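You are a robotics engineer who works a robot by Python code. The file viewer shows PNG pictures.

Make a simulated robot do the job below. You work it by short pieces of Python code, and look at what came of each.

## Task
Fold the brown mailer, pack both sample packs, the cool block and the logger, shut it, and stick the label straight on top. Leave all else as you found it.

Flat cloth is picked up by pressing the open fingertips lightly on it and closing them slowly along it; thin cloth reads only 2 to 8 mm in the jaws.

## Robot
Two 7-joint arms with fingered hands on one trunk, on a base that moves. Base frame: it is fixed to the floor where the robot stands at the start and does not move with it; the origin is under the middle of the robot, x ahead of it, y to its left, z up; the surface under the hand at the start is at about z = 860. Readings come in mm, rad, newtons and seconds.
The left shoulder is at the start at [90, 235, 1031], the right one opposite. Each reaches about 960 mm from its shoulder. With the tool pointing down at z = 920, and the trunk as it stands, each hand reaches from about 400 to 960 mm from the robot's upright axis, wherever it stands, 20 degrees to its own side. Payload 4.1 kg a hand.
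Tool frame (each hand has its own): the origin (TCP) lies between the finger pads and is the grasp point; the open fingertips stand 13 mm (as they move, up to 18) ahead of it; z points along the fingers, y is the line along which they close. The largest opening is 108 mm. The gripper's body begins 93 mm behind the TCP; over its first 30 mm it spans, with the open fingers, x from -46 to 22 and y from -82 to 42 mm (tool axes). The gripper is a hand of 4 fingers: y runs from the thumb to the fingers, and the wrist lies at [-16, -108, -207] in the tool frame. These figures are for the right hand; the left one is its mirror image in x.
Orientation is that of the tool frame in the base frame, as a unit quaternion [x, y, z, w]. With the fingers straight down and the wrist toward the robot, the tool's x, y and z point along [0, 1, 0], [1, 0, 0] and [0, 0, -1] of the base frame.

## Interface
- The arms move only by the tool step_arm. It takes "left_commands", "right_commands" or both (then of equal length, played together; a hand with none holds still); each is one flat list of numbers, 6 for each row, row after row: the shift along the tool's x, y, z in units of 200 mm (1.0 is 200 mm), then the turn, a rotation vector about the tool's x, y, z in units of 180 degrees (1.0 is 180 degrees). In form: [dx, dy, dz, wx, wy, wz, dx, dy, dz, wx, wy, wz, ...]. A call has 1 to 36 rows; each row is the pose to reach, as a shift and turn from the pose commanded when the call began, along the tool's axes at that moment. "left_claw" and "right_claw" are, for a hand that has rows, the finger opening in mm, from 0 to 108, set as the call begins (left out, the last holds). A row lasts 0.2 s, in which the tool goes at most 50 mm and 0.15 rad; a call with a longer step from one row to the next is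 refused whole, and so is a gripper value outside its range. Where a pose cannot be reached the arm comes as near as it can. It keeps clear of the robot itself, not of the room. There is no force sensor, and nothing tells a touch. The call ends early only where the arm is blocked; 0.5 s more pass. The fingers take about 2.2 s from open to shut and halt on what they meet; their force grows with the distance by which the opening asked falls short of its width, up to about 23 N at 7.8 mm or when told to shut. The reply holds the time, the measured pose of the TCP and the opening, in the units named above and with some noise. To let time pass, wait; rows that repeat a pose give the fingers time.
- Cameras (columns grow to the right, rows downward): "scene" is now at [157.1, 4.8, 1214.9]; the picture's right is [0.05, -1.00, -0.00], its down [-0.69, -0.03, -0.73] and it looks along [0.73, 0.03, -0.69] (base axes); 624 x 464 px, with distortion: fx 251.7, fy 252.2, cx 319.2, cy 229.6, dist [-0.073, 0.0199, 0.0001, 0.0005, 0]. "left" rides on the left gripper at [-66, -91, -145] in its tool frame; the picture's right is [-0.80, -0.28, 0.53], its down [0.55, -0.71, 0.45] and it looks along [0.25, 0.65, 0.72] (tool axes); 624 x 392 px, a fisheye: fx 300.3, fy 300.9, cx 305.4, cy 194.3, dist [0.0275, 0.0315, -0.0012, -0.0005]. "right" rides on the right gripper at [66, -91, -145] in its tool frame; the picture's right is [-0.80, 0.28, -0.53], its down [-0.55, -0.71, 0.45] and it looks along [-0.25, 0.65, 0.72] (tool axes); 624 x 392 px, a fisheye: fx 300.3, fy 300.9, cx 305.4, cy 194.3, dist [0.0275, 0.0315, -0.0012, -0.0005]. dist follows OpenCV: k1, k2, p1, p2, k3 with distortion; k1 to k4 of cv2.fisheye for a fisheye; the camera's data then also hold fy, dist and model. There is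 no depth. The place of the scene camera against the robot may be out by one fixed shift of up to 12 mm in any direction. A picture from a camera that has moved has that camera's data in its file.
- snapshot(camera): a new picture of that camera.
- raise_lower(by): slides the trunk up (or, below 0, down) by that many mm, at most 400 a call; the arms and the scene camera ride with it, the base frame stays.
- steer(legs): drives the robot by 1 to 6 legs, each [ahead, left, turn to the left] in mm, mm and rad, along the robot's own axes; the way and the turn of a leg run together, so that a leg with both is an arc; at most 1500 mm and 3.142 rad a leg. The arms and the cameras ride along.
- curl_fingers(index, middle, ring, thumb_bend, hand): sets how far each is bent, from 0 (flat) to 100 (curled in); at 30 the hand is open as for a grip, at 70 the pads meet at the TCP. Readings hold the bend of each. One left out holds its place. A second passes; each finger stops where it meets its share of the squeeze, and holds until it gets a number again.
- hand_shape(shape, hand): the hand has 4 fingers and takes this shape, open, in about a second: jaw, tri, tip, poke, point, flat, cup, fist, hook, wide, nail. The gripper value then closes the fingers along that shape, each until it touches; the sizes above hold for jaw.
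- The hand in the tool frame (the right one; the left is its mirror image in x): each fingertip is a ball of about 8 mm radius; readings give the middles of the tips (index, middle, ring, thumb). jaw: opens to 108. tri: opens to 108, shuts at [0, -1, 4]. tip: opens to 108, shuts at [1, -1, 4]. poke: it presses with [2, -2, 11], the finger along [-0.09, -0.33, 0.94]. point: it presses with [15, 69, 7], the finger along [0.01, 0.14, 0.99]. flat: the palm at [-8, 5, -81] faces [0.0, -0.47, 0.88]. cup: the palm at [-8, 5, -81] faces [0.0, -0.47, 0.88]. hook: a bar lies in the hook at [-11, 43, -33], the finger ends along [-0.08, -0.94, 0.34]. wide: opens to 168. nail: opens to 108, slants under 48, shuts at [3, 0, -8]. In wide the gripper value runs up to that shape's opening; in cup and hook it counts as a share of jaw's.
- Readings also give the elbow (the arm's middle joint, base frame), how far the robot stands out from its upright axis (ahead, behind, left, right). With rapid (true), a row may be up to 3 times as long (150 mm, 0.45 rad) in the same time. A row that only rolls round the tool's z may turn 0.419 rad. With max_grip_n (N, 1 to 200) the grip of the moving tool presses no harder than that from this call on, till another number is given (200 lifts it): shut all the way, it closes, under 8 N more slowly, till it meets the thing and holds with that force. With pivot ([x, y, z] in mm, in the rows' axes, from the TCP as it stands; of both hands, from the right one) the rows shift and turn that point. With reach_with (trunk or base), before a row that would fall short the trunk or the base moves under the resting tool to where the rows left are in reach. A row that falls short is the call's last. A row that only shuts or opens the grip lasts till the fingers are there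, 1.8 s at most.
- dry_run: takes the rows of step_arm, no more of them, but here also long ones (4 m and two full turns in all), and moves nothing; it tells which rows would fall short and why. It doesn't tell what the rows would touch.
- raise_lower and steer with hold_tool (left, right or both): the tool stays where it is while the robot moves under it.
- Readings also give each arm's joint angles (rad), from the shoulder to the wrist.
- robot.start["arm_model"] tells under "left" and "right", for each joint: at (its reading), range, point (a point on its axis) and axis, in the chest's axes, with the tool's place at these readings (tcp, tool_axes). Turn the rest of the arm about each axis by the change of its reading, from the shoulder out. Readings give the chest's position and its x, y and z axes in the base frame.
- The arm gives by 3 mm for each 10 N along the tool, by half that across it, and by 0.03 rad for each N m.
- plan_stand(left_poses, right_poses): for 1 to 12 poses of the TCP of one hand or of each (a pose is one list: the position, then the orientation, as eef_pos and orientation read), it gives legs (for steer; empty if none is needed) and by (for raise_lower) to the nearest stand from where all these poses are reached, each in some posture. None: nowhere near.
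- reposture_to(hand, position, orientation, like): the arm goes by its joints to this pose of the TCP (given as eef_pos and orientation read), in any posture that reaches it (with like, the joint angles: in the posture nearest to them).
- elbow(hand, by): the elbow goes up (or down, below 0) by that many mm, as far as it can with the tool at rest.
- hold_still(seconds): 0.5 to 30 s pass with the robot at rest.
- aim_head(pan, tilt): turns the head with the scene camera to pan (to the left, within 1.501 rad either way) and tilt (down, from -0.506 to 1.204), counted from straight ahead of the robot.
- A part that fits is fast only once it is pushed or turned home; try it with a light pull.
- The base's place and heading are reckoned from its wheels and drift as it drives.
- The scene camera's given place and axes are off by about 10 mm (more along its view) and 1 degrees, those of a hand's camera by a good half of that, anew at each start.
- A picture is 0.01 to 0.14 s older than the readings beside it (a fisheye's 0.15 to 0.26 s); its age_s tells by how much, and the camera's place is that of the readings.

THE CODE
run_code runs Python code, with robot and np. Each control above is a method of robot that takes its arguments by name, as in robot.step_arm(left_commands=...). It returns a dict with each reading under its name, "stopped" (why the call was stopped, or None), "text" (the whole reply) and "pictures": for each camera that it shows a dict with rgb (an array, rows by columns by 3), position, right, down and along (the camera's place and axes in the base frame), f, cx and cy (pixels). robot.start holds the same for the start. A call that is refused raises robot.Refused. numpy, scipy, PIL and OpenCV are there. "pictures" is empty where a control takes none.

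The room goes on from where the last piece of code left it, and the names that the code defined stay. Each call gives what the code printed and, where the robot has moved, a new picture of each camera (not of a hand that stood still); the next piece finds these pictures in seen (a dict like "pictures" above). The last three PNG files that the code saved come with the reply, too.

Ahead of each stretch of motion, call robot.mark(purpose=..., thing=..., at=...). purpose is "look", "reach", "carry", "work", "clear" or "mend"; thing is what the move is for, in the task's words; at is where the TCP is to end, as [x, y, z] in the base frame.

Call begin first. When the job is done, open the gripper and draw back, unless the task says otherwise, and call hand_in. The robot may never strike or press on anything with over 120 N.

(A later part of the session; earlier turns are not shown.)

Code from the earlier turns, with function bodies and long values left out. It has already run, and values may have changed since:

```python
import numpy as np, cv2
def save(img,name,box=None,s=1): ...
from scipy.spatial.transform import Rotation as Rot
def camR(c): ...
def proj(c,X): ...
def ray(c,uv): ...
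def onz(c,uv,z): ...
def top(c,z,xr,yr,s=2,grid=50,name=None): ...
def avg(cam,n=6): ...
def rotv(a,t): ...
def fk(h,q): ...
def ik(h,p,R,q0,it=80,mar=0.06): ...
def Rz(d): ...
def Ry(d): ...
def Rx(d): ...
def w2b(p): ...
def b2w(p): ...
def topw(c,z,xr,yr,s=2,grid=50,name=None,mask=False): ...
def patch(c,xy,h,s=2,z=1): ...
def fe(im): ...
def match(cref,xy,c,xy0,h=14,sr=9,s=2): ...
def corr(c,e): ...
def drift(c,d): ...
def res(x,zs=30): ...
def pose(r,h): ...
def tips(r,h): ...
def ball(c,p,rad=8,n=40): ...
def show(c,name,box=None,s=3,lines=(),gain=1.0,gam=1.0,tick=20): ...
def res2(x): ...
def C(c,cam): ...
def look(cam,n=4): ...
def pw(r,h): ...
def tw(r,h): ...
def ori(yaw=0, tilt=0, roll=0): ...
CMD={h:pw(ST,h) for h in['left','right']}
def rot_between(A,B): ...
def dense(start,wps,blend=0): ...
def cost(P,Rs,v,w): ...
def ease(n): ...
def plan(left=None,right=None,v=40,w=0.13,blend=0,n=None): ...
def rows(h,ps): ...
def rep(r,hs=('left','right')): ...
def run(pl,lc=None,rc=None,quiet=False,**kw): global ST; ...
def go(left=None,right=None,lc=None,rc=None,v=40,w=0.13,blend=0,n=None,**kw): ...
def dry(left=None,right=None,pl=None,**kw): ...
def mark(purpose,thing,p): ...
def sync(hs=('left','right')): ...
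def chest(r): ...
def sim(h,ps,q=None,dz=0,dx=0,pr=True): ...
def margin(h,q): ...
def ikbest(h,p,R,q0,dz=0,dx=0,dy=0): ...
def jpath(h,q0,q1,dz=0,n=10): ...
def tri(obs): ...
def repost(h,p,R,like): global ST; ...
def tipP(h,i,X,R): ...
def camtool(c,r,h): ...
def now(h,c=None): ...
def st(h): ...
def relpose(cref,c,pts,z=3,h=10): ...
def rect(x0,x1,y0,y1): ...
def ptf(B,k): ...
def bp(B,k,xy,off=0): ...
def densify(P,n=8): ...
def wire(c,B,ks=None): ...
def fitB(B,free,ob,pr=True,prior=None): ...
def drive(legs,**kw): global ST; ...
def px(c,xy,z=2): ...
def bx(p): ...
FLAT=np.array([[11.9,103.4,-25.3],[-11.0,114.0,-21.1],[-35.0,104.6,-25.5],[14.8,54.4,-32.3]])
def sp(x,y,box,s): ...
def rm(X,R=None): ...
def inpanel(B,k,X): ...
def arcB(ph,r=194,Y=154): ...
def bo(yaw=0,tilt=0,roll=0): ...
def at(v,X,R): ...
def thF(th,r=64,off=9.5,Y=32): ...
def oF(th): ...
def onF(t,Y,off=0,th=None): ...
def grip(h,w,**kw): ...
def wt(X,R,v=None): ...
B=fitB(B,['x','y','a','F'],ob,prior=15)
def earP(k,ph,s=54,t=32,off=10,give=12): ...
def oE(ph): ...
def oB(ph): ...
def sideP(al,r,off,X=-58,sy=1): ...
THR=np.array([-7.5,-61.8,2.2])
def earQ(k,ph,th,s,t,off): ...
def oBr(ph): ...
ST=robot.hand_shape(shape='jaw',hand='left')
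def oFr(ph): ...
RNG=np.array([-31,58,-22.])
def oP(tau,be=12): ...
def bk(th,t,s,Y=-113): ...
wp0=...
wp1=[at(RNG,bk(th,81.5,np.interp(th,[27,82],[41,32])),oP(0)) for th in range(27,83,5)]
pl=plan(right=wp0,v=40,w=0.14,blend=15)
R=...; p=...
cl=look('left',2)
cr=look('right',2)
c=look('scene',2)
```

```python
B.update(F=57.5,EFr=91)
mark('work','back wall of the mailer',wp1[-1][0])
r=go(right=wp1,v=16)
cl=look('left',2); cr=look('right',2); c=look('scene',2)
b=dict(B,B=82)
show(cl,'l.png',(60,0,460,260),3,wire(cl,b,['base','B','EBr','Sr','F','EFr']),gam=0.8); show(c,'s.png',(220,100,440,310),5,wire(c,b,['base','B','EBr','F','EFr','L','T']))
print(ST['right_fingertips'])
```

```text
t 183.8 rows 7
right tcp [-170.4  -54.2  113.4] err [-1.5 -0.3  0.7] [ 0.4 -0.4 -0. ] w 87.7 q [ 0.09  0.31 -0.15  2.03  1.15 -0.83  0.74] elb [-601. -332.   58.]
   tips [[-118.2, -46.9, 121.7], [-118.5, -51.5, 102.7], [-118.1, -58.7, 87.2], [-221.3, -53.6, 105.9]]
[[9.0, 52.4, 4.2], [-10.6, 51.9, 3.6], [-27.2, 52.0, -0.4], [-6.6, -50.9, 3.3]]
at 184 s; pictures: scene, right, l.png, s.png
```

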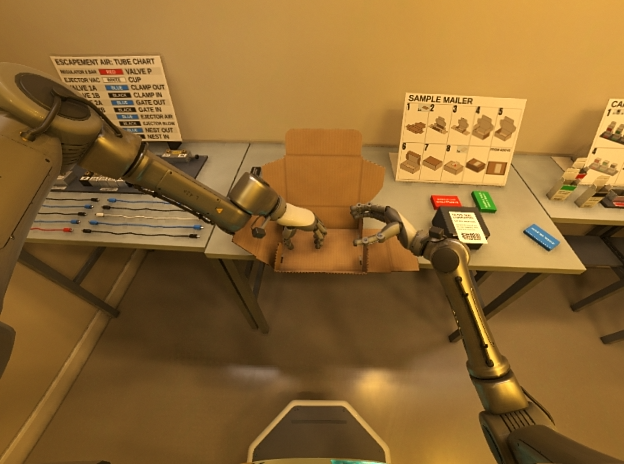

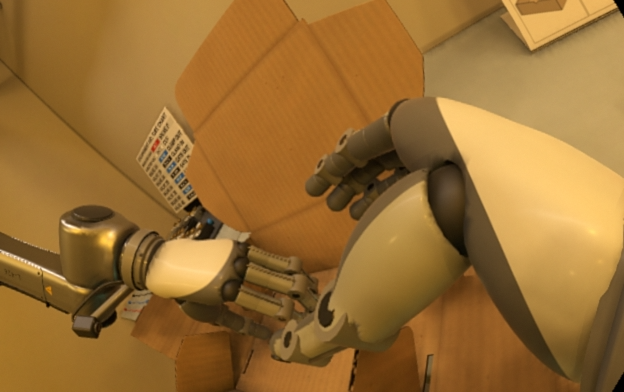

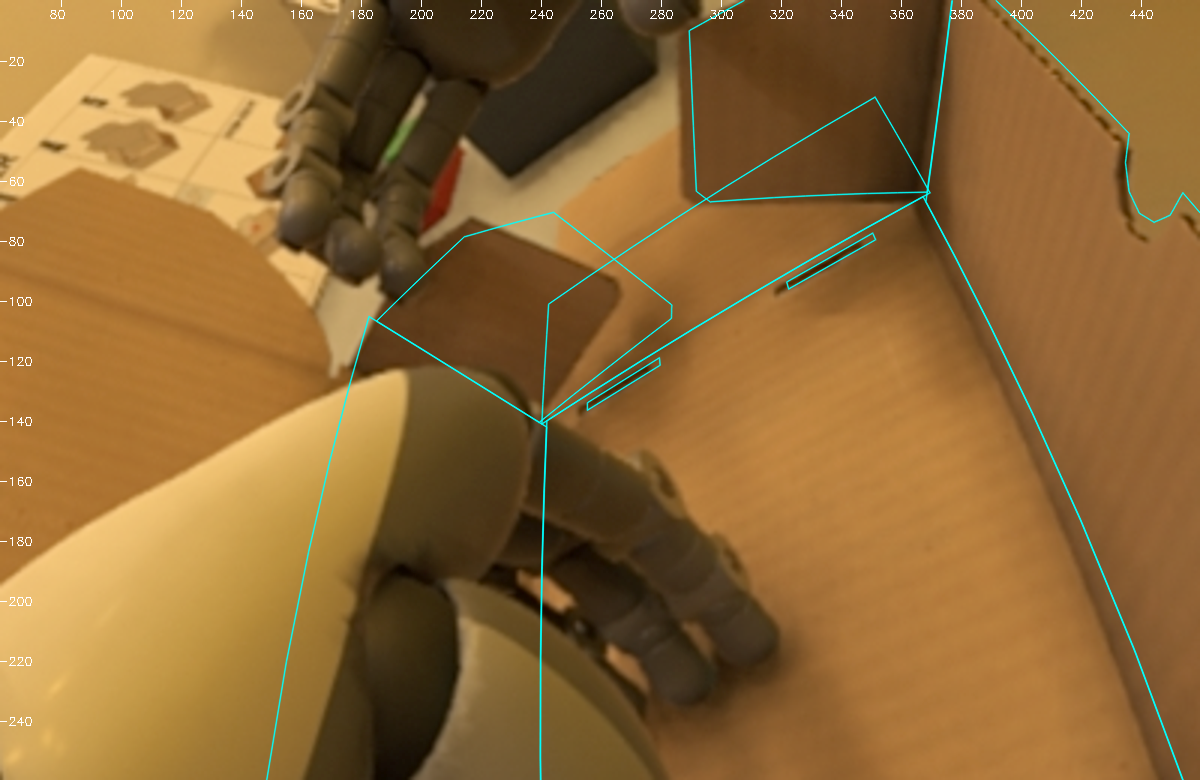

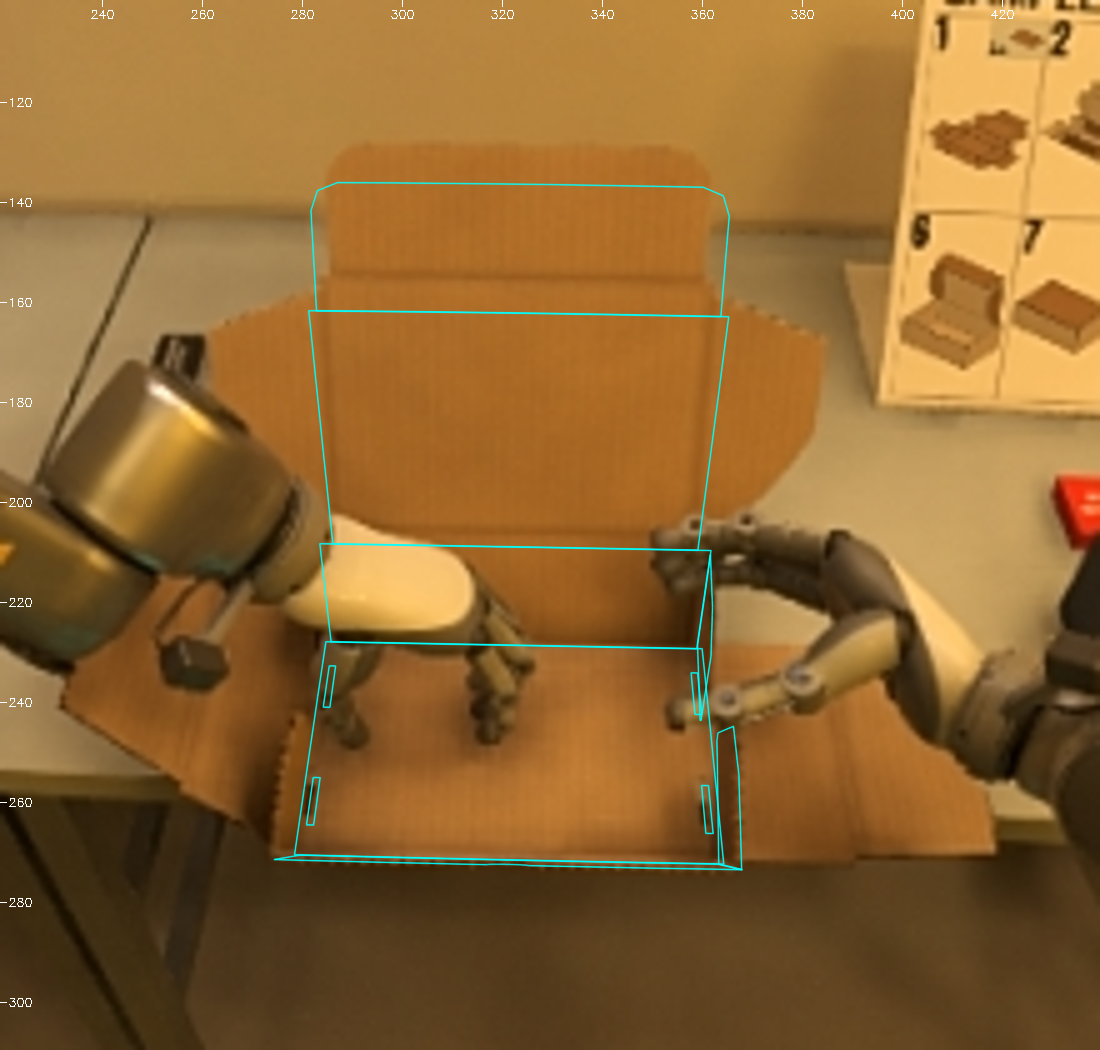

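```python
ob=[(c,'T',(370,0),(323.5,128.3)),(c,'T',(303,0),(323.3,154.3)),(c,'B',(154,0),(322.5,205.3)),(c,'Wr',(272,-172),(385,167.5)),(cl,'EBr',(135,-186),(217,72.5)),(cl,'EBr',(83,-184),(266.5,95))]
b=fitB(dict(B,B=66),['B','L','T','EBr'],ob)
show(cl,'l.png',(60,0,460,260),3,wire(cl,b,['base','B','EBr','Sr','F','EFr']),gam=0.8); show(c,'s.png',(220,100,440,310),5,wire(c,b,['base','B','EBr','F','EFr','L','T','Wr']))
p,R=pw(ST,'right'); print(inpanel(b,'EBr',p+R@RNG), inpanel(b,'EBr',tw(ST,'right')))
```

```text
{'B': 66.7, 'L': -0.1, 'T': -4.9, 'EBr': 93.2} res [ 0.3  0.5  0.1  0.4  0.1  0.2 -0.3 -0.3 -0.4 -0.2  0.5  0.1]
[ 147.46 -168.81   -1.33] [[ 176.24 -189.44   31.28]
 [ 158.58 -181.97   27.17]
 [ 144.48 -175.25   20.27]
 [ 120.76 -277.52   22.4 ]]
at 184 s; pictures: l.png, s.png
```

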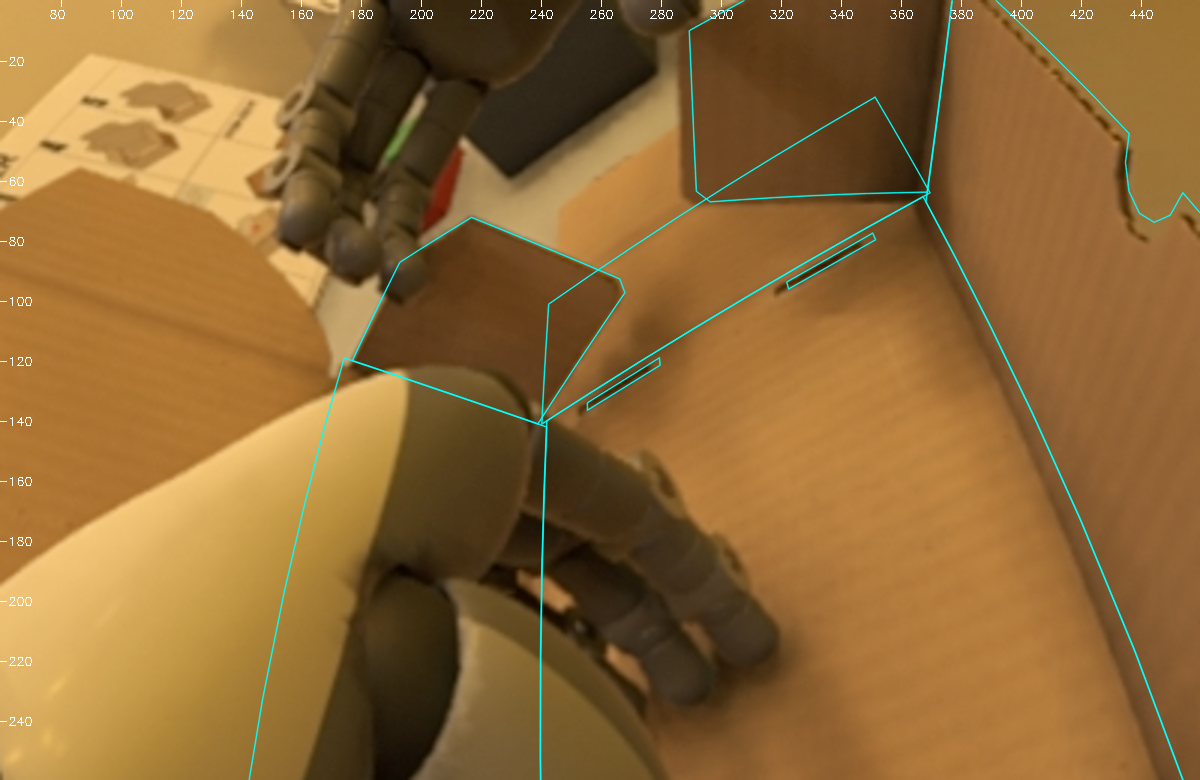

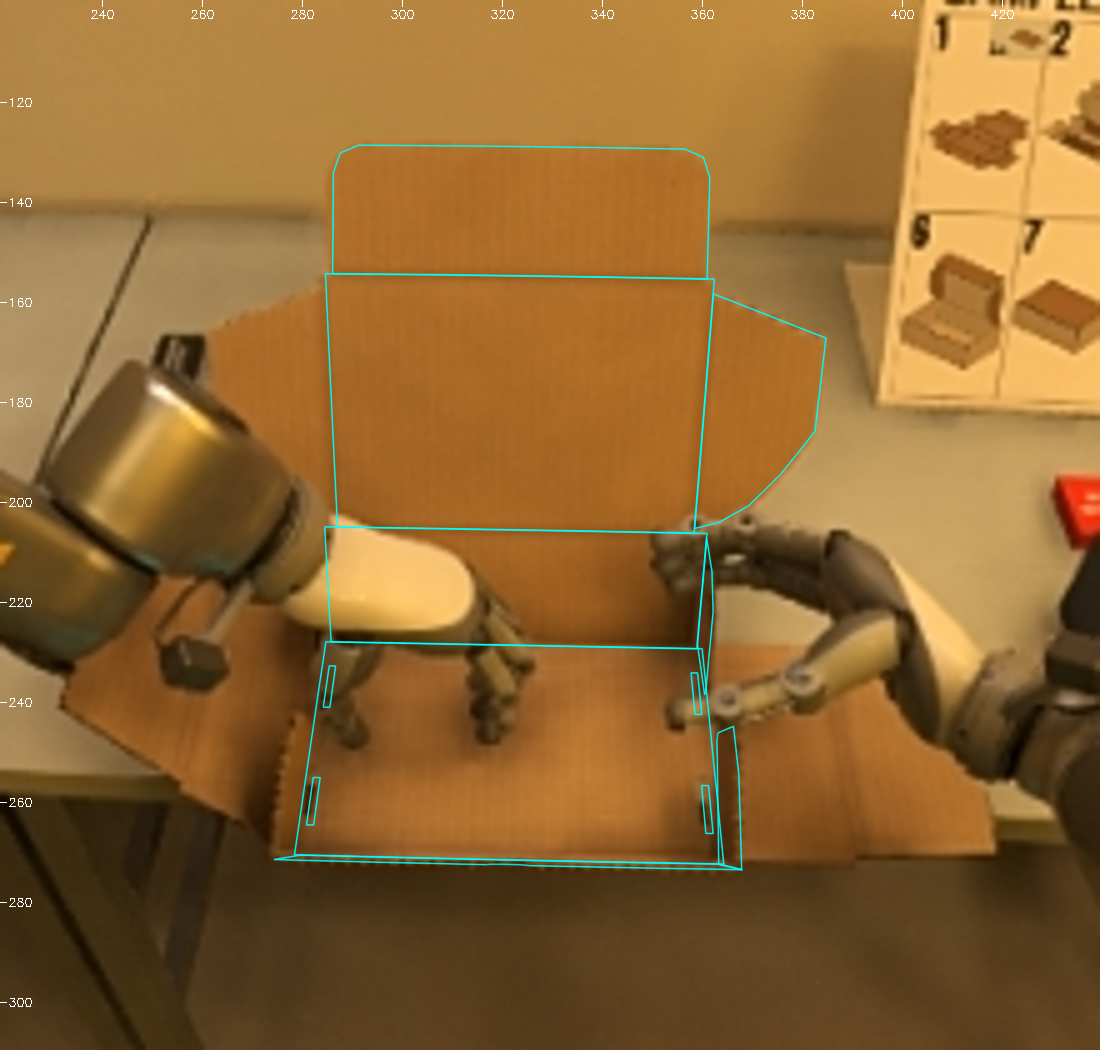

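```python
B.update(B=66.7,T=-3)
def cR(w): return np.array([-31,w/2+8+np.interp(w,[20,45,60,88,108],[18,14,11,6,4]),-22.])
def cT(w): return np.array([np.interp(w,[20,108],[0,-4]),-(w/2+8+np.interp(w,[20,45,60,108],[7,5,3,0])),-22.])
def pose2(w,Xr,zt):
    from scipy.optimize import brentq
    f=lambda t: Xr[2]+(oP(t)@(cT(w)-cR(w)))[2]-zt
    t=brentq(f,-10,40); P=at(cR(w),Xr,oP(t)); print('w',w,'tau',round(t,1),'thumb box',(Rz(-B['a'])@(P[0]+P[1]@cT(w)-[B['x'],B['y'],0])).round(1)); return P
Pa=pose2(108,(56.6,-113,87),94)
Pb=pose2(68,(43,-113,82),88)
Pc=pose2(34,(33,-113,78),82)
mark('work','front and back walls of the mailer',Pc[0])
r=go(right=[Pa],rc=108,n=3)
r=go(right=[Pb],rc=68,n=5)
cl=look('left',2); cr=look('right',2); c=look('scene',2)
b=dict(B,B=76,F=74)
show(cl,'l.png',(60,0,460,260),3,wire(cl,b,['base','B','EBr','Sr','F','EFr']),gam=0.8); show(c,'s.png',(220,100,440,310),5,wire(c,b,['base','B','EBr','F','EFr','L','T']))
print(ST['right_fingertips'])
```

```text
w 108 tau 8.6 thumb box [ -73.9 -107.4   94. ]
w 68 tau 12.9 thumb box [ -56.9 -107.    88. ]
w 34 tau 19.6 thumb box [ -44.4 -106.7   82. ]
t 184.8 rows 3
right tcp [-180.3  -55.3  104. ] err [-0.2 -1.1  1.4] [ 0.3 -0.4 -0.1] w 105.6 q [ 0.05  0.32 -0.16  2.01  1.28 -0.73  0.49] elb [-619. -334.   56.]
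   tips [[-122.3, -48.8, 121.6], [-118.4, -51.6, 103.0], [-109.6, -59.4, 87.6], [-239.9, -56.2, 86.2]]
t 186.3 rows 5
right tcp [-181.8  -54.4   98.8] err [-1.3 -0.2  3.2] [ 0.1 -0.1  0.1] w 53.3 q [ 0.04  0.32 -0.16  1.98  1.36 -0.7   0.35] elb [-622. -334.   55.]
   tips [[-148.2, -47.9, 113.9], [-142.3, -50.8, 97.4], [-133.7, -58.8, 82.7], [-208.3, -52.5, 90.0]]
[[8.1, 36.3, 4.0], [-9.5, 38.3, 4.6], [-27.1, 43.1, -0.1], [-2.0, -27.7, 3.2]]
at 186 s; pictures: scene, right, l.png, s.png
```

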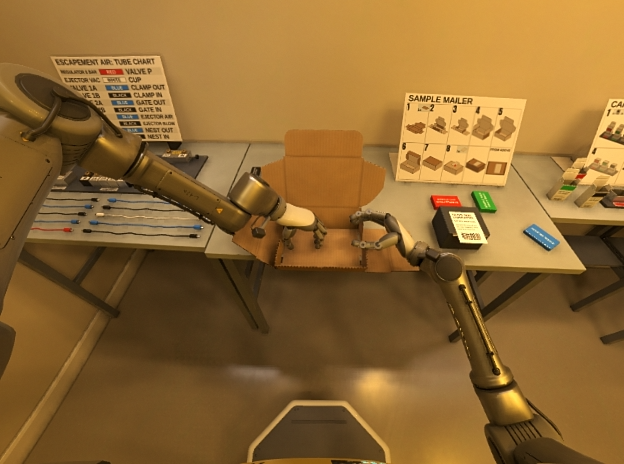

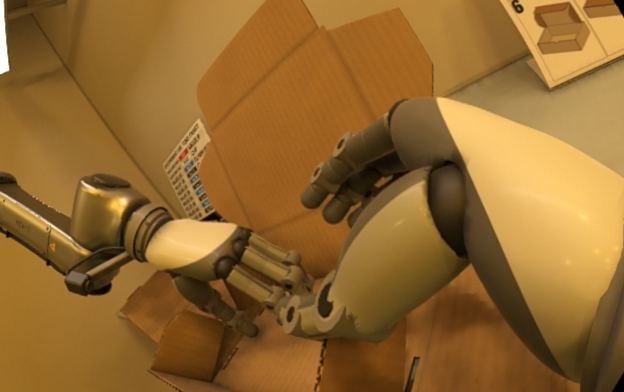

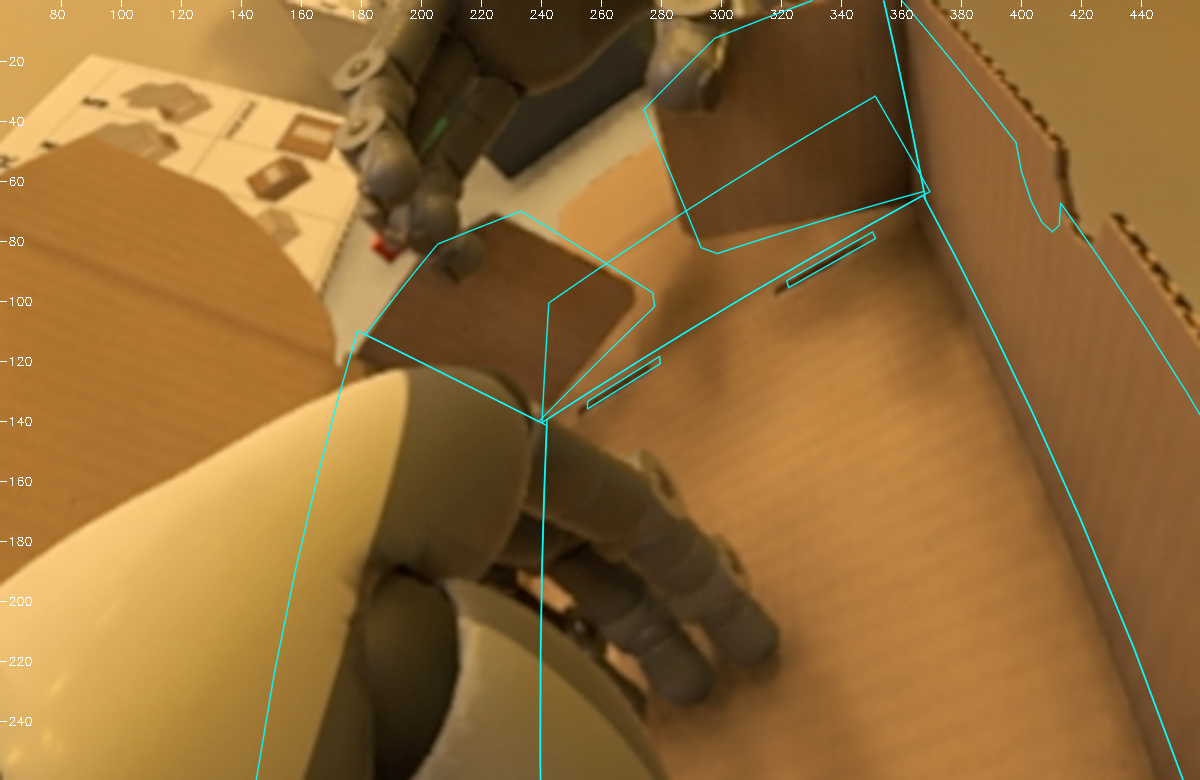

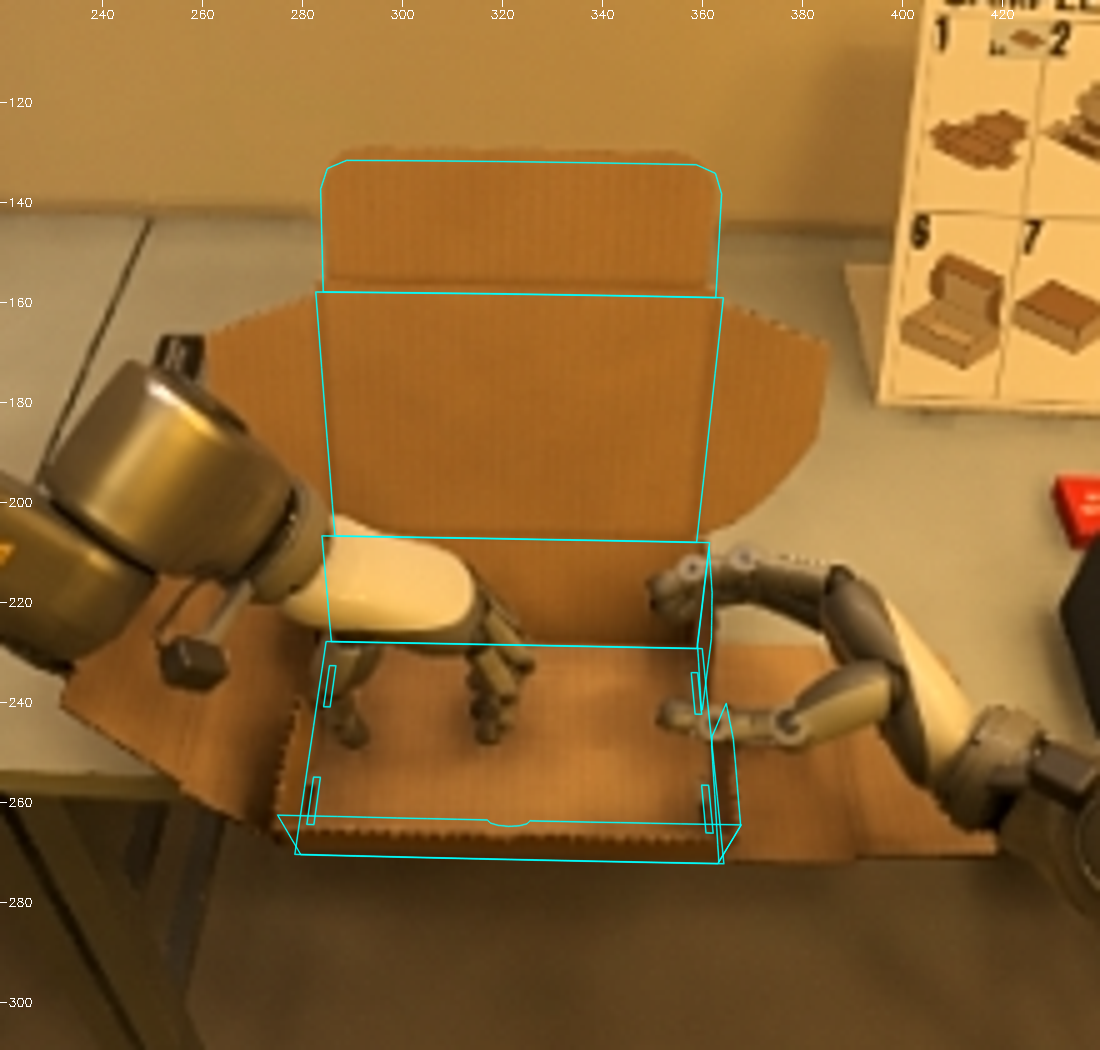

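```python
def avgp(h,n=8):
    P=[];Q=[]
    for i in range(n):
        r=robot.snapshot(camera='scene'); p,R=pw(r,h); P.append(p); Q.append(Rot.from_matrix(R@CMD[h][1].T).as_rotvec())
    print(h,'err',(np.mean(P,0)-CMD[h][0]).round(1),'sd',np.std(P,0).round(1),np.degrees(np.mean(Q,0)).round(2),r[h+'_fingertips'],r[h+'_bend'],r[h+'_gripper_width'],r['time']); return r
r=avgp('right'); r=avgp('left',4)
cl=look('left',3); cr=look('right',3)
ob=[(c,'T',(370,0),(323.5,129.2)),(c,'T',(303,0),(323.3,155.6)),(c,'B',(154,0),(322.5,206.3)),(cl,'EBr',(135,-186),(225,70.5)),(cl,'EBr',(83,-184),(271,97)),(cl,'EFr',(-83,-184),(289,77.5)),(c,'F',(-152.5,-60),(345,266.8))]
b=fitB(dict(B,B=70,F=69),['B','EBr','F','EFr'],ob)
show(cl,'l.png',(150,0,350,130),6,wire(cl,b,['EBr','EFr']),gam=0.7); show(cr,'r.png',(100,200,460,392),3.5,wire(cr,b,['EBr','EFr','EFl','EBl']),gam=0.7)
```

```text
Traceback (most recent call last):
  File "code94", line 6, in <module>
    r=avgp('right'); r=avgp('left',4)
  File "code94", line 4, in avgp
    r=robot.snapshot(camera='scene'); p,R=pw(r,h); P.append(p); Q.append(Rot.from_matrix(R@CMD[h][1].T).as_rotvec())
                                          ~~^^^^^
  File "code11", line 7, in pw
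    p,R=pose(r,h); return b2w(p),WR.T@R
        ~~~~^^^^^
  File "code9", line 2, in pose
    def pose(r,h): return np.array(r[h+'_eef_pos'],float),Rot.from_quat(r[h+'_orientation']).as_matrix()
                                   ~^^^^^^^^^^^^^^
KeyError: 'right_eef_pos'
at 186 s; pictures: none, as the robot has not moved
```

```python
CAMT={'left':np.array([-66,-91,-145.]),'right':np.array([66,-91,-145.])}
def avgp(h,n=10):
    P=[b2w(np.array(robot.snapshot(camera=h)['pictures'][h]['position'])) for i in range(n)]
    e=np.mean(P,0)-(CMD[h][0]+CMD[h][1]@CAMT[h]); print(h,'cam err',e.round(1),'sd',np.std(P,0).round(1)); return e
avgp('right'); avgp('left',6)
cl=look('left',3); cr=look('right',3)
ob=[(c,'T',(370,0),(323.5,129.2)),(c,'T',(303,0),(323.3,155.6)),(c,'B',(154,0),(322.5,206.3)),(cl,'EBr',(135,-186),(225,70.5)),(cl,'EBr',(83,-184),(271,97)),(cl,'EFr',(-83,-184),(289,77.5)),(c,'F',(-152.5,-60),(345,266.8))]
b=fitB(dict(B,B=70,F=69),['B','EBr','F','EFr'],ob)
show(cl,'l.png',(150,0,350,130),6,wire(cl,b,['EBr','EFr']),gam=0.7); show(cr,'r.png',(100,200,460,392),3.5,wire(cr,b,['EBr','EFr','EFl','EBl']),gam=0.7)
print(ST['right_bend'])
```

```text
right cam err [-0.9  0.2  1.6] sd [0. 0. 0.]
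left cam err [ 1.6 -0.3  4.6] sd [0. 0. 0.]
{'B': 71.1, 'EBr': 93.4, 'F': 68.6, 'EFr': 90.7} res [ 0.3  0.6  0.1  0.5  0.1  0.  -0.7  0.1  1.  -0.2  5.6 -0.2  0.6 -0.1]
[49.0, 48.0, 44.0, 53.0]
at 186 s; pictures: l.png, r.png
```

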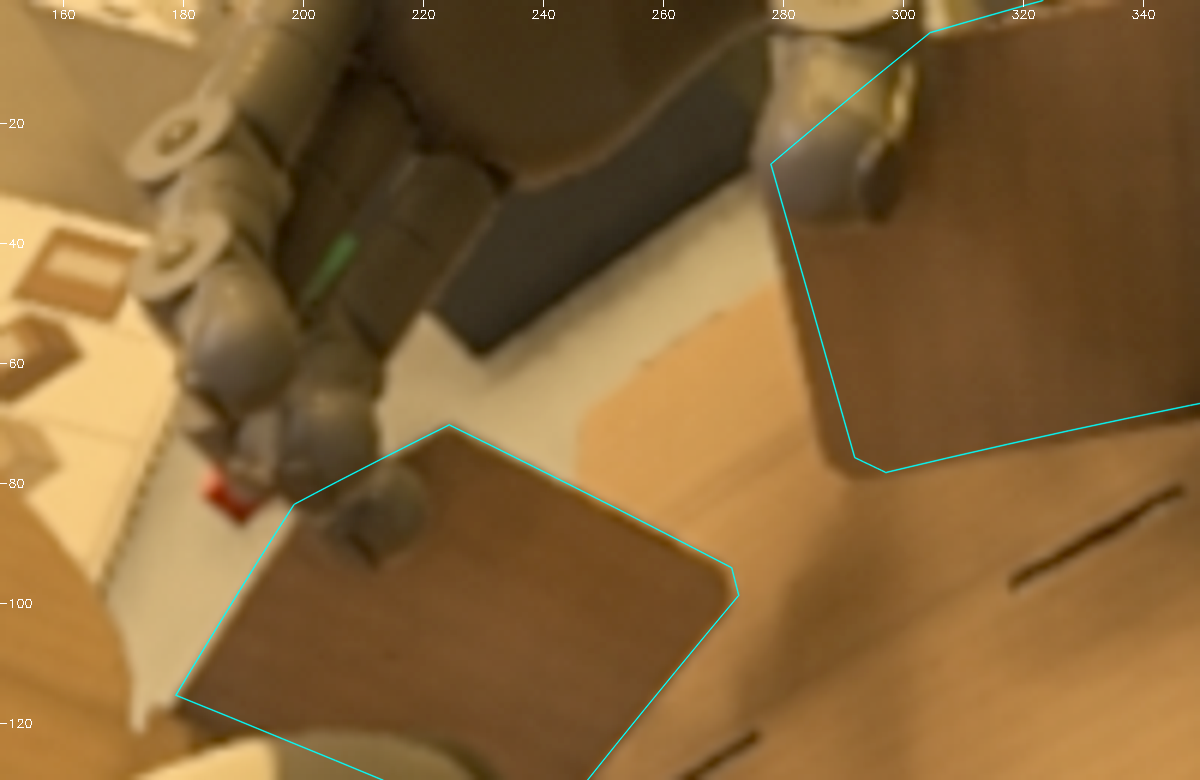

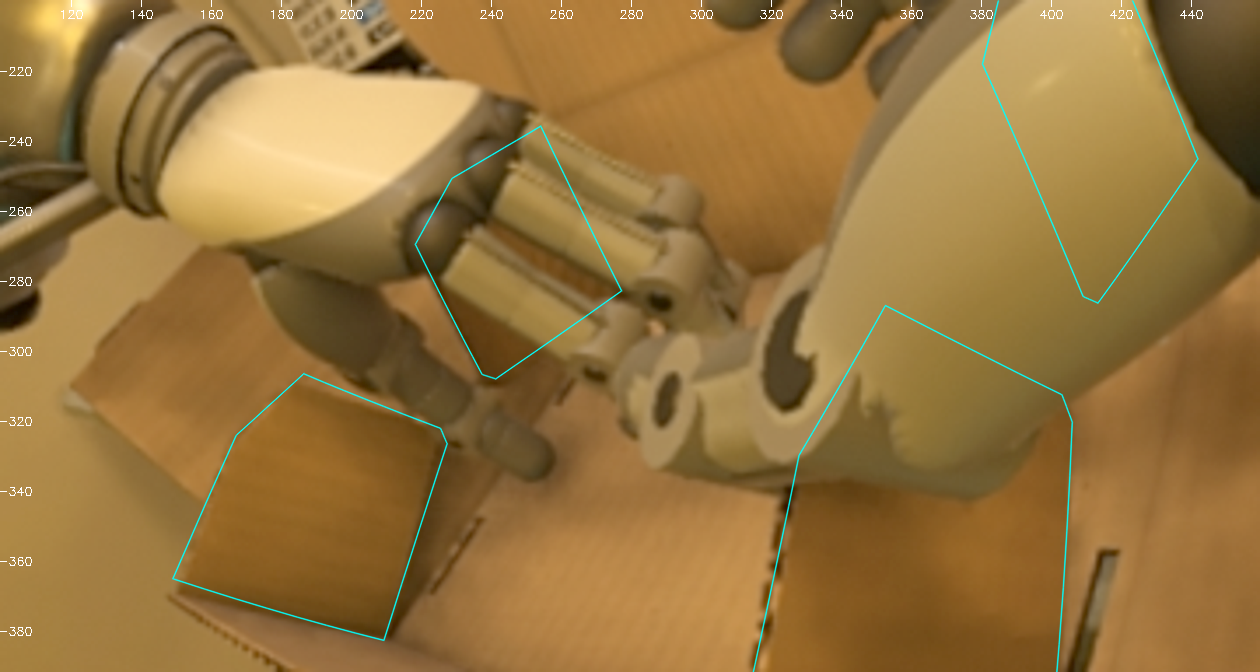

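```python
B.update(B=71.1,F=68.6)
Pd=pose2(100,(44,-113,82.5),97)
Pe=pose2(100,(44,-113,82.5),87)
Pf=pose2(62,(33,-113,78),85.5)
r=go(right=[Pd],rc=100,n=4)
r=go(right=[Pe],n=2)
r=go(right=[Pf],rc=62,n=5)
cl=look('left',2); cr=look('right',2); c=look('scene',2)
b=dict(B,B=79,F=79)
show(cl,'l.png',(150,0,480,130),4,wire(cl,b,['EBr','EFr','F']),gam=0.7); show(c,'s.png',(220,100,440,310),5,wire(c,b,['base','B','EBr','F','EFr','L','T']))
print(ST['right_fingertips'],ST['right_bend'])
```

```text
w 100 tau 5.7 thumb box [ -79.4 -107.3   97. ]
w 100 tau 10.4 thumb box [ -80.1 -107.3   87. ]
w 62 tau 12.8 thumb box [ -62.5 -107.    85.5]
t 187.6 rows 4
right tcp [-188.5  -55.3  104.1] err [ 0.1 -0.9  2.3] [ 0.6 -0.5 -0.2] w 99.5 q [ 0.03  0.32 -0.16  2.04  1.23 -0.75  0.58] elb [-628. -334.   55.]
   tips [[-132.6, -48.2, 116.8], [-129.7, -52.7, 99.7], [-123.7, -59.3, 84.4], [-244.2, -54.4, 90.3]]
t 188.5 rows 2
right tcp [-189.1  -54.6   99.3] err [ 0.8 -0.1  2.8] [ 0.2 -0.3 -0.3] w 98.3 q [ 0.02  0.32 -0.17  2.02  1.31 -0.7   0.43] elb [-632. -338.   54.]
   tips [[-134.3, -47.6, 116.3], [-130.1, -52.2, 99.5], [-128.2, -59.4, 83.1], [-243.7, -55.2, 81.7]]
t 190.0 rows 5
right tcp [-189.5  -53.5   93.8] err [-0.9  0.9  1.7] [ 0.2  0.  -0.3] w 48.2 q [ 0.02  0.32 -0.17  2.    1.36 -0.68  0.35] elb [-632. -336.   56.]
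   tips [[-161.1, -48.0, 107.4], [-152.7, -50.6, 91.0], [-144.5, -58.4, 76.4], [-213.5, -52.6, 86.1]]
[[7.8, 30.8, 3.4], [-10.2, 35.3, 4.4], [-27.5, 39.9, -0.1], [-1.9, -25.1, 1.8]] [52.0, 50.0, 47.0, 55.0]
at 190 s; pictures: scene, right, l.png, s.png
```

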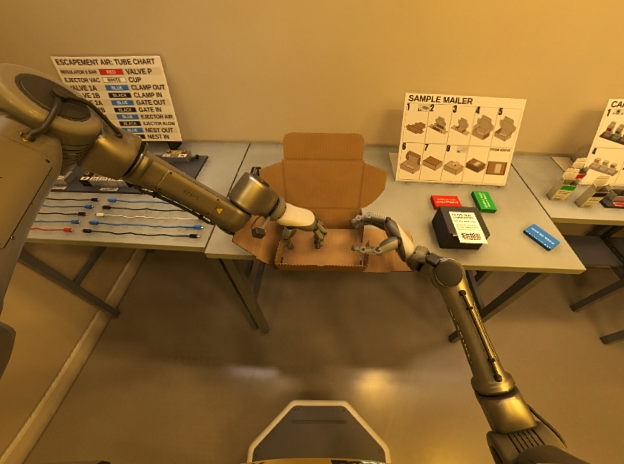

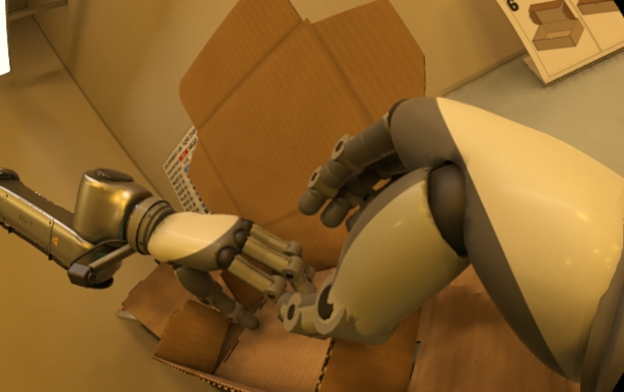

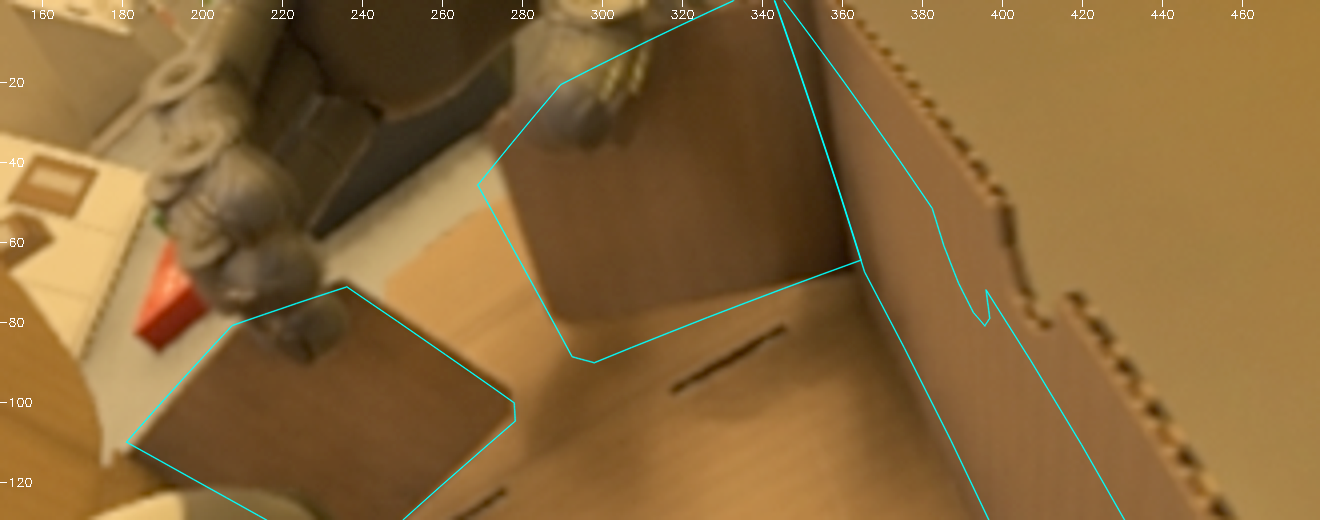

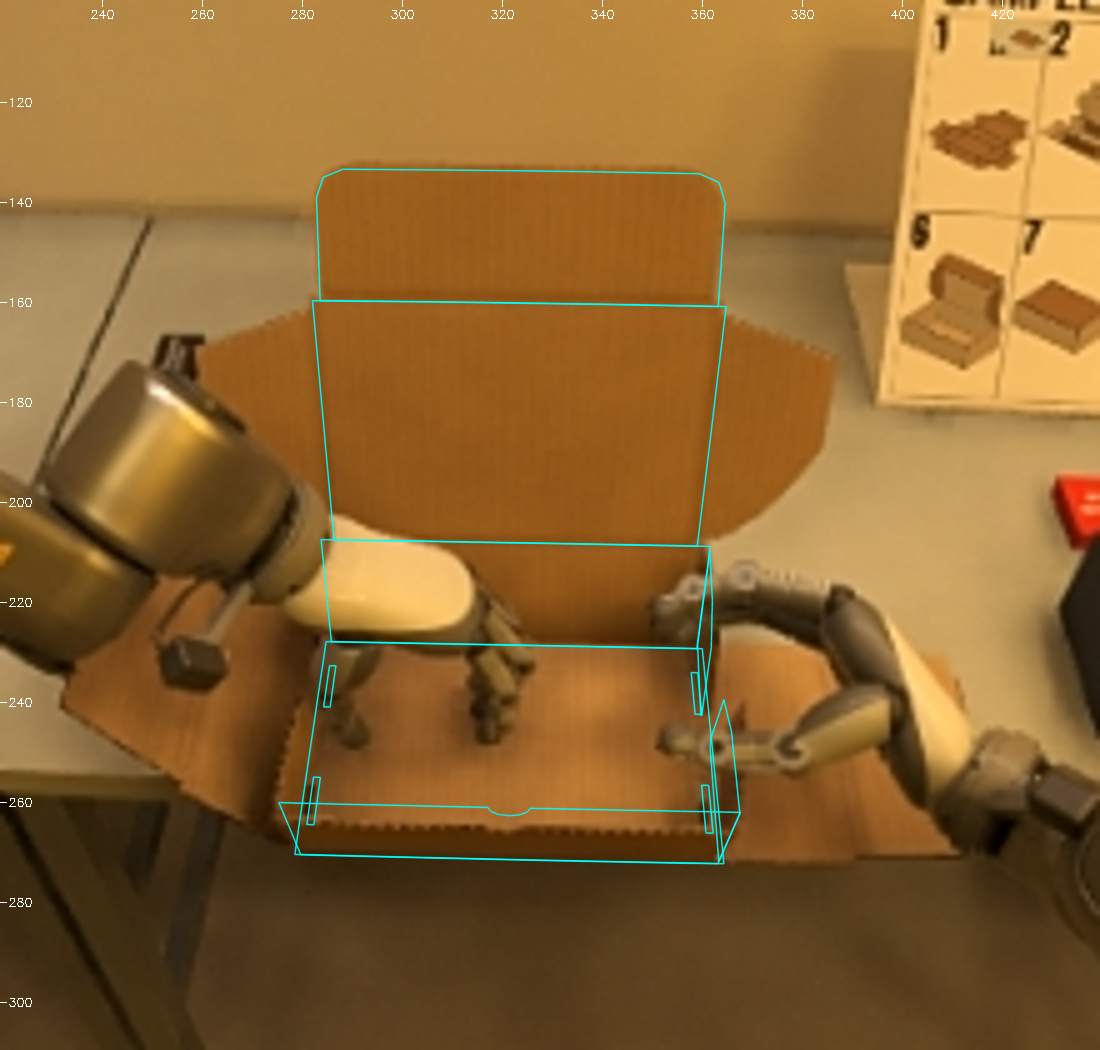

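```python
Pg=pose2(42,(24,-113,72),77.5)
r=go(left=[(bx((0,55,21)),bo(-78,0)),(bx((0,42,30)),bo(-78,0))],right=[Pg],rc=42,n=5)
cl=look('left',2); cr=look('right',2); c=look('scene',2)
b=dict(B,B=85,F=85)
show(cl,'l.png',(150,0,480,160),4,wire(cl,b,['EBr','EFr','F','base']),gam=0.7); show(c,'s.png',(220,100,440,310),5,wire(c,b,['base','B','EBr','F','EFr','L','T']))
print(ST['right_fingertips'],ST['right_bend'])
```

```text
w 42 tau 16.9 thumb box [ -58.9 -106.8   77.5]
t 191.9 rows 5
left tcp [-171.1   71.9   28.9] err [-0.3 -1.2 -1.1] [-0.2 -0.1 -0.2] w 59.9 q [ 1.61  0.7  -2.25  1.73  0.41  0.08  1.09] elb [-320.  389.  471.]
   tips [[-172.1, 33.4, 25.4], [-152.7, 37.3, 25.8], [-135.1, 39.8, 28.7], [-175.5, 108.2, 25.8]]
right tcp [-193.   -54.5   86.5] err [-0.4  0.1  2.5] [-0.4  0.3 -0.1] w 37.2 q [ 0.01  0.32 -0.16  1.99  1.44 -0.66  0.21] elb [-637. -338.   51.]
   tips [[-169.3, -47.3, 99.6], [-164.1, -51.6, 84.2], [-157.3, -59.6, 70.2], [-215.2, -53.5, 78.7]]
[[7.0, 26.7, 5.2], [-9.8, 27.1, 4.3], [-26.5, 29.4, -0.4], [-0.8, -23.4, 1.8]] [56.0, 55.0, 54.0, 57.0]
at 192 s; pictures: scene, right, left, l.png, s.png
```

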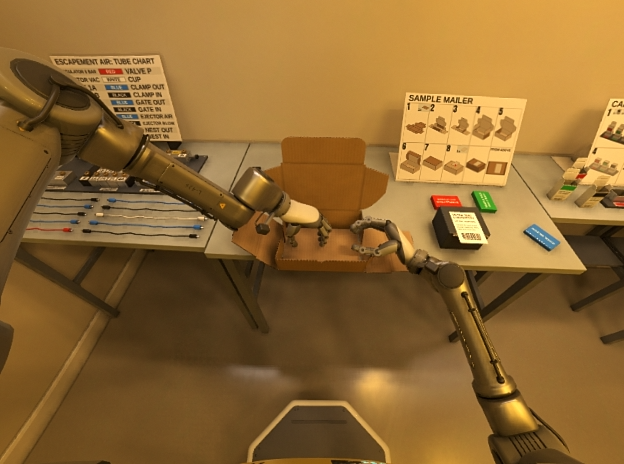

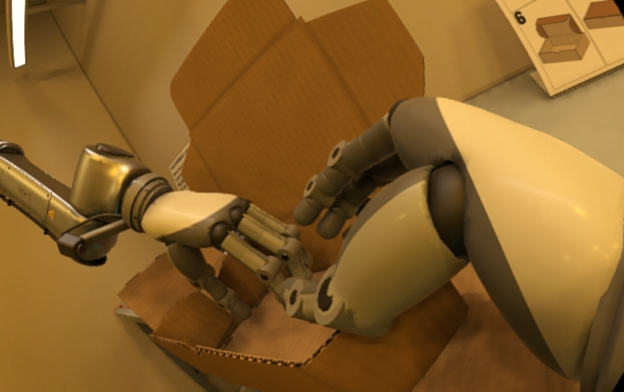

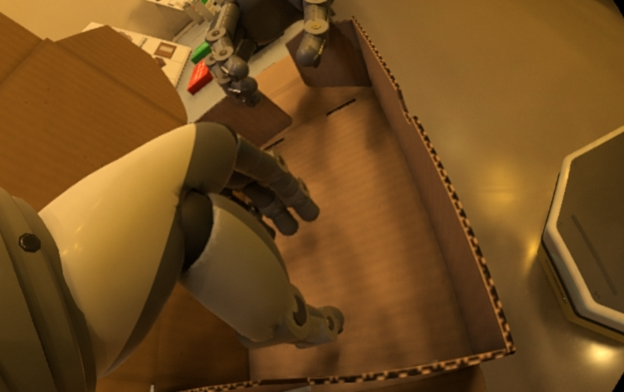

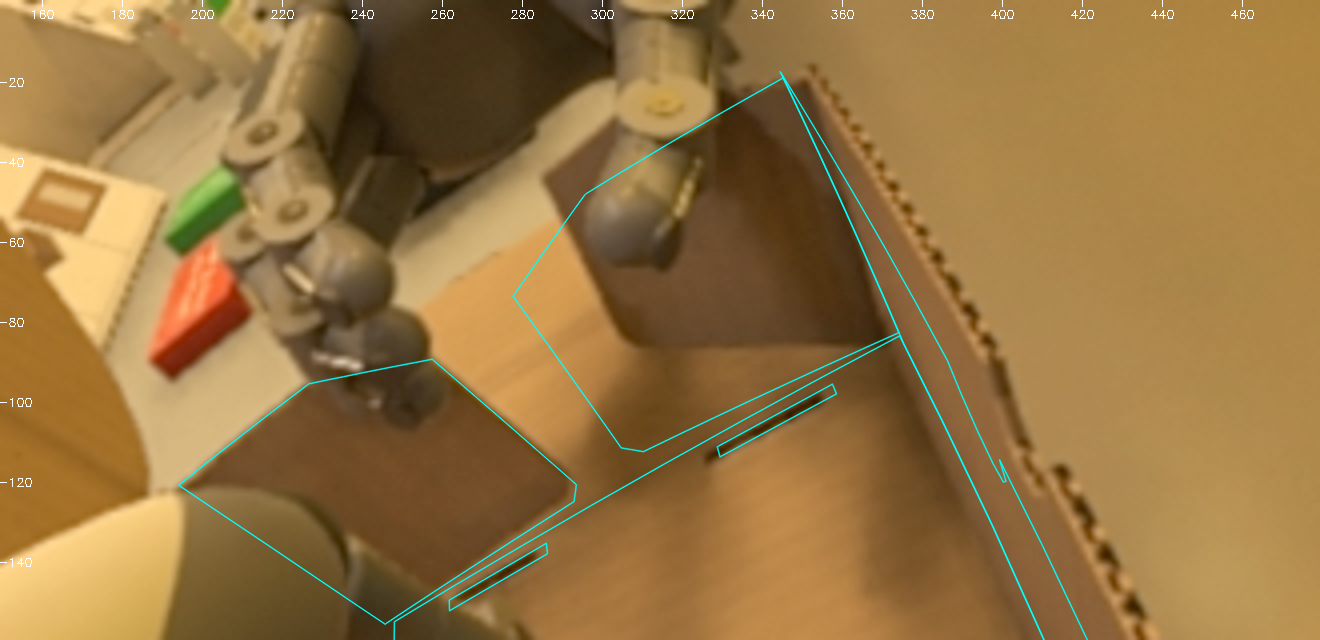

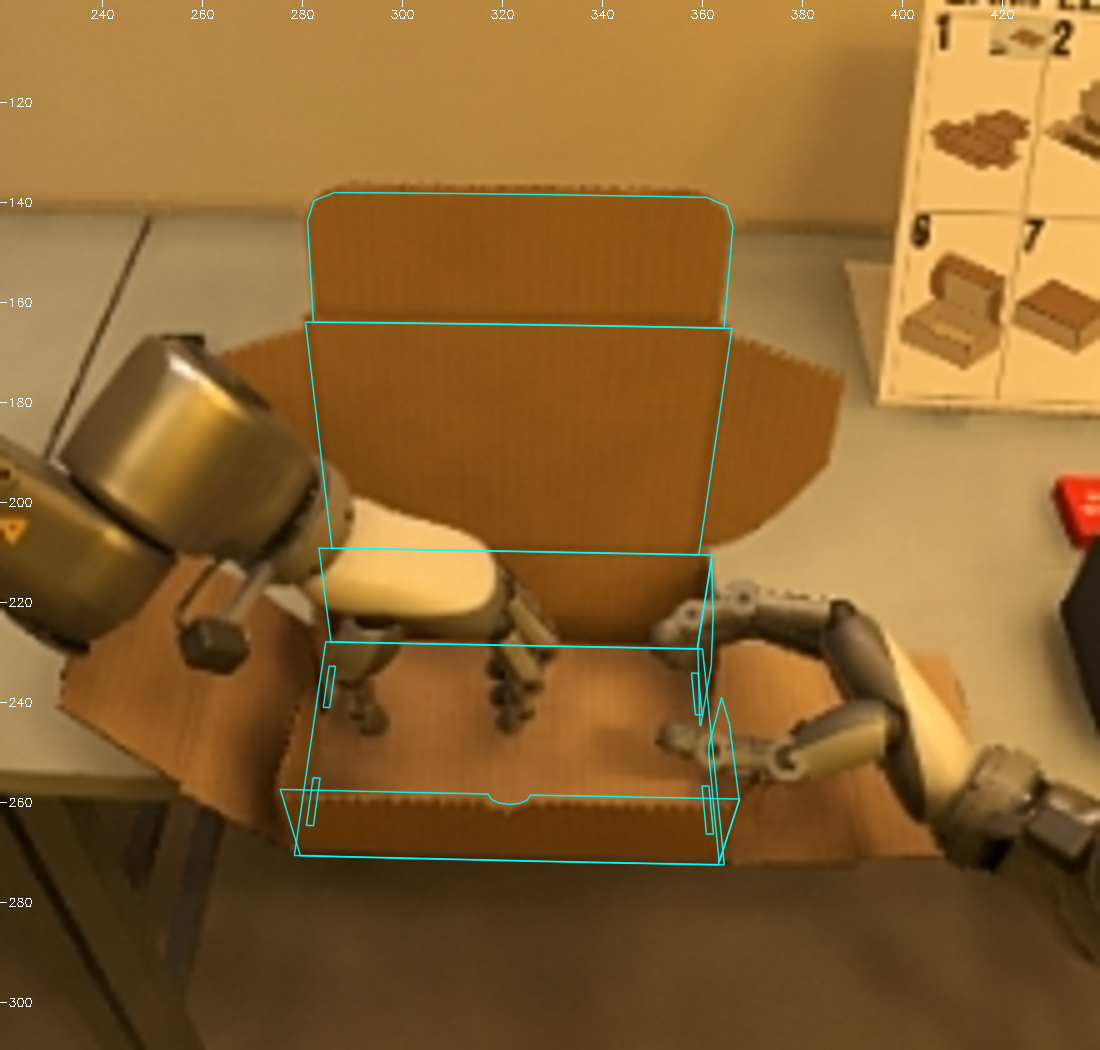

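```python
cl=look('left',4); cr=look('right',4); c=look('scene',5)
ob=[(c,'T',(370,0),(323.5,137.2)),(c,'T',(303,0),(323.3,163.3)),(cl,'EBr',(135,-186),(257.5,89.3)),(cl,'EBr',(83,-184),(293,123)),(cl,'EFr',(-83,-184),(306,85)),(cl,'EFr',(-135,-186),(284.5,43.5)),(c,'F',(-152.5,-60),(345,260.2)),(cl,'F',(-152.5,-114.7),(351,16.5)),(cl,'F',(-152.5,114.7),(512,352))]
b=fitB(dict(B,B=84,F=83,EFr=65),['B','EBr','F','EFr'],ob)
show(cl,'l.png',None,2,wire(cl,b,['EBr','EFr','F','base','EFl','EBl']),gam=0.7); show(cr,'r.png',(100,180,480,392),3.3,wire(cr,b,['EBr','EFr','EFl','EBl','F']),gam=0.7)
```

```text
{'B': 84.6, 'EBr': 93.8, 'F': 79.6, 'EFr': 62.5} res [  0.    0.9  -0.2   0.9  -0.7   0.2  -0.   -0.2   2.5   0.3   1.1   0.8   0.5   1.1   1.3  -2.4  -0.8 -15.8]
at 192 s; pictures: l.png, r.png
```

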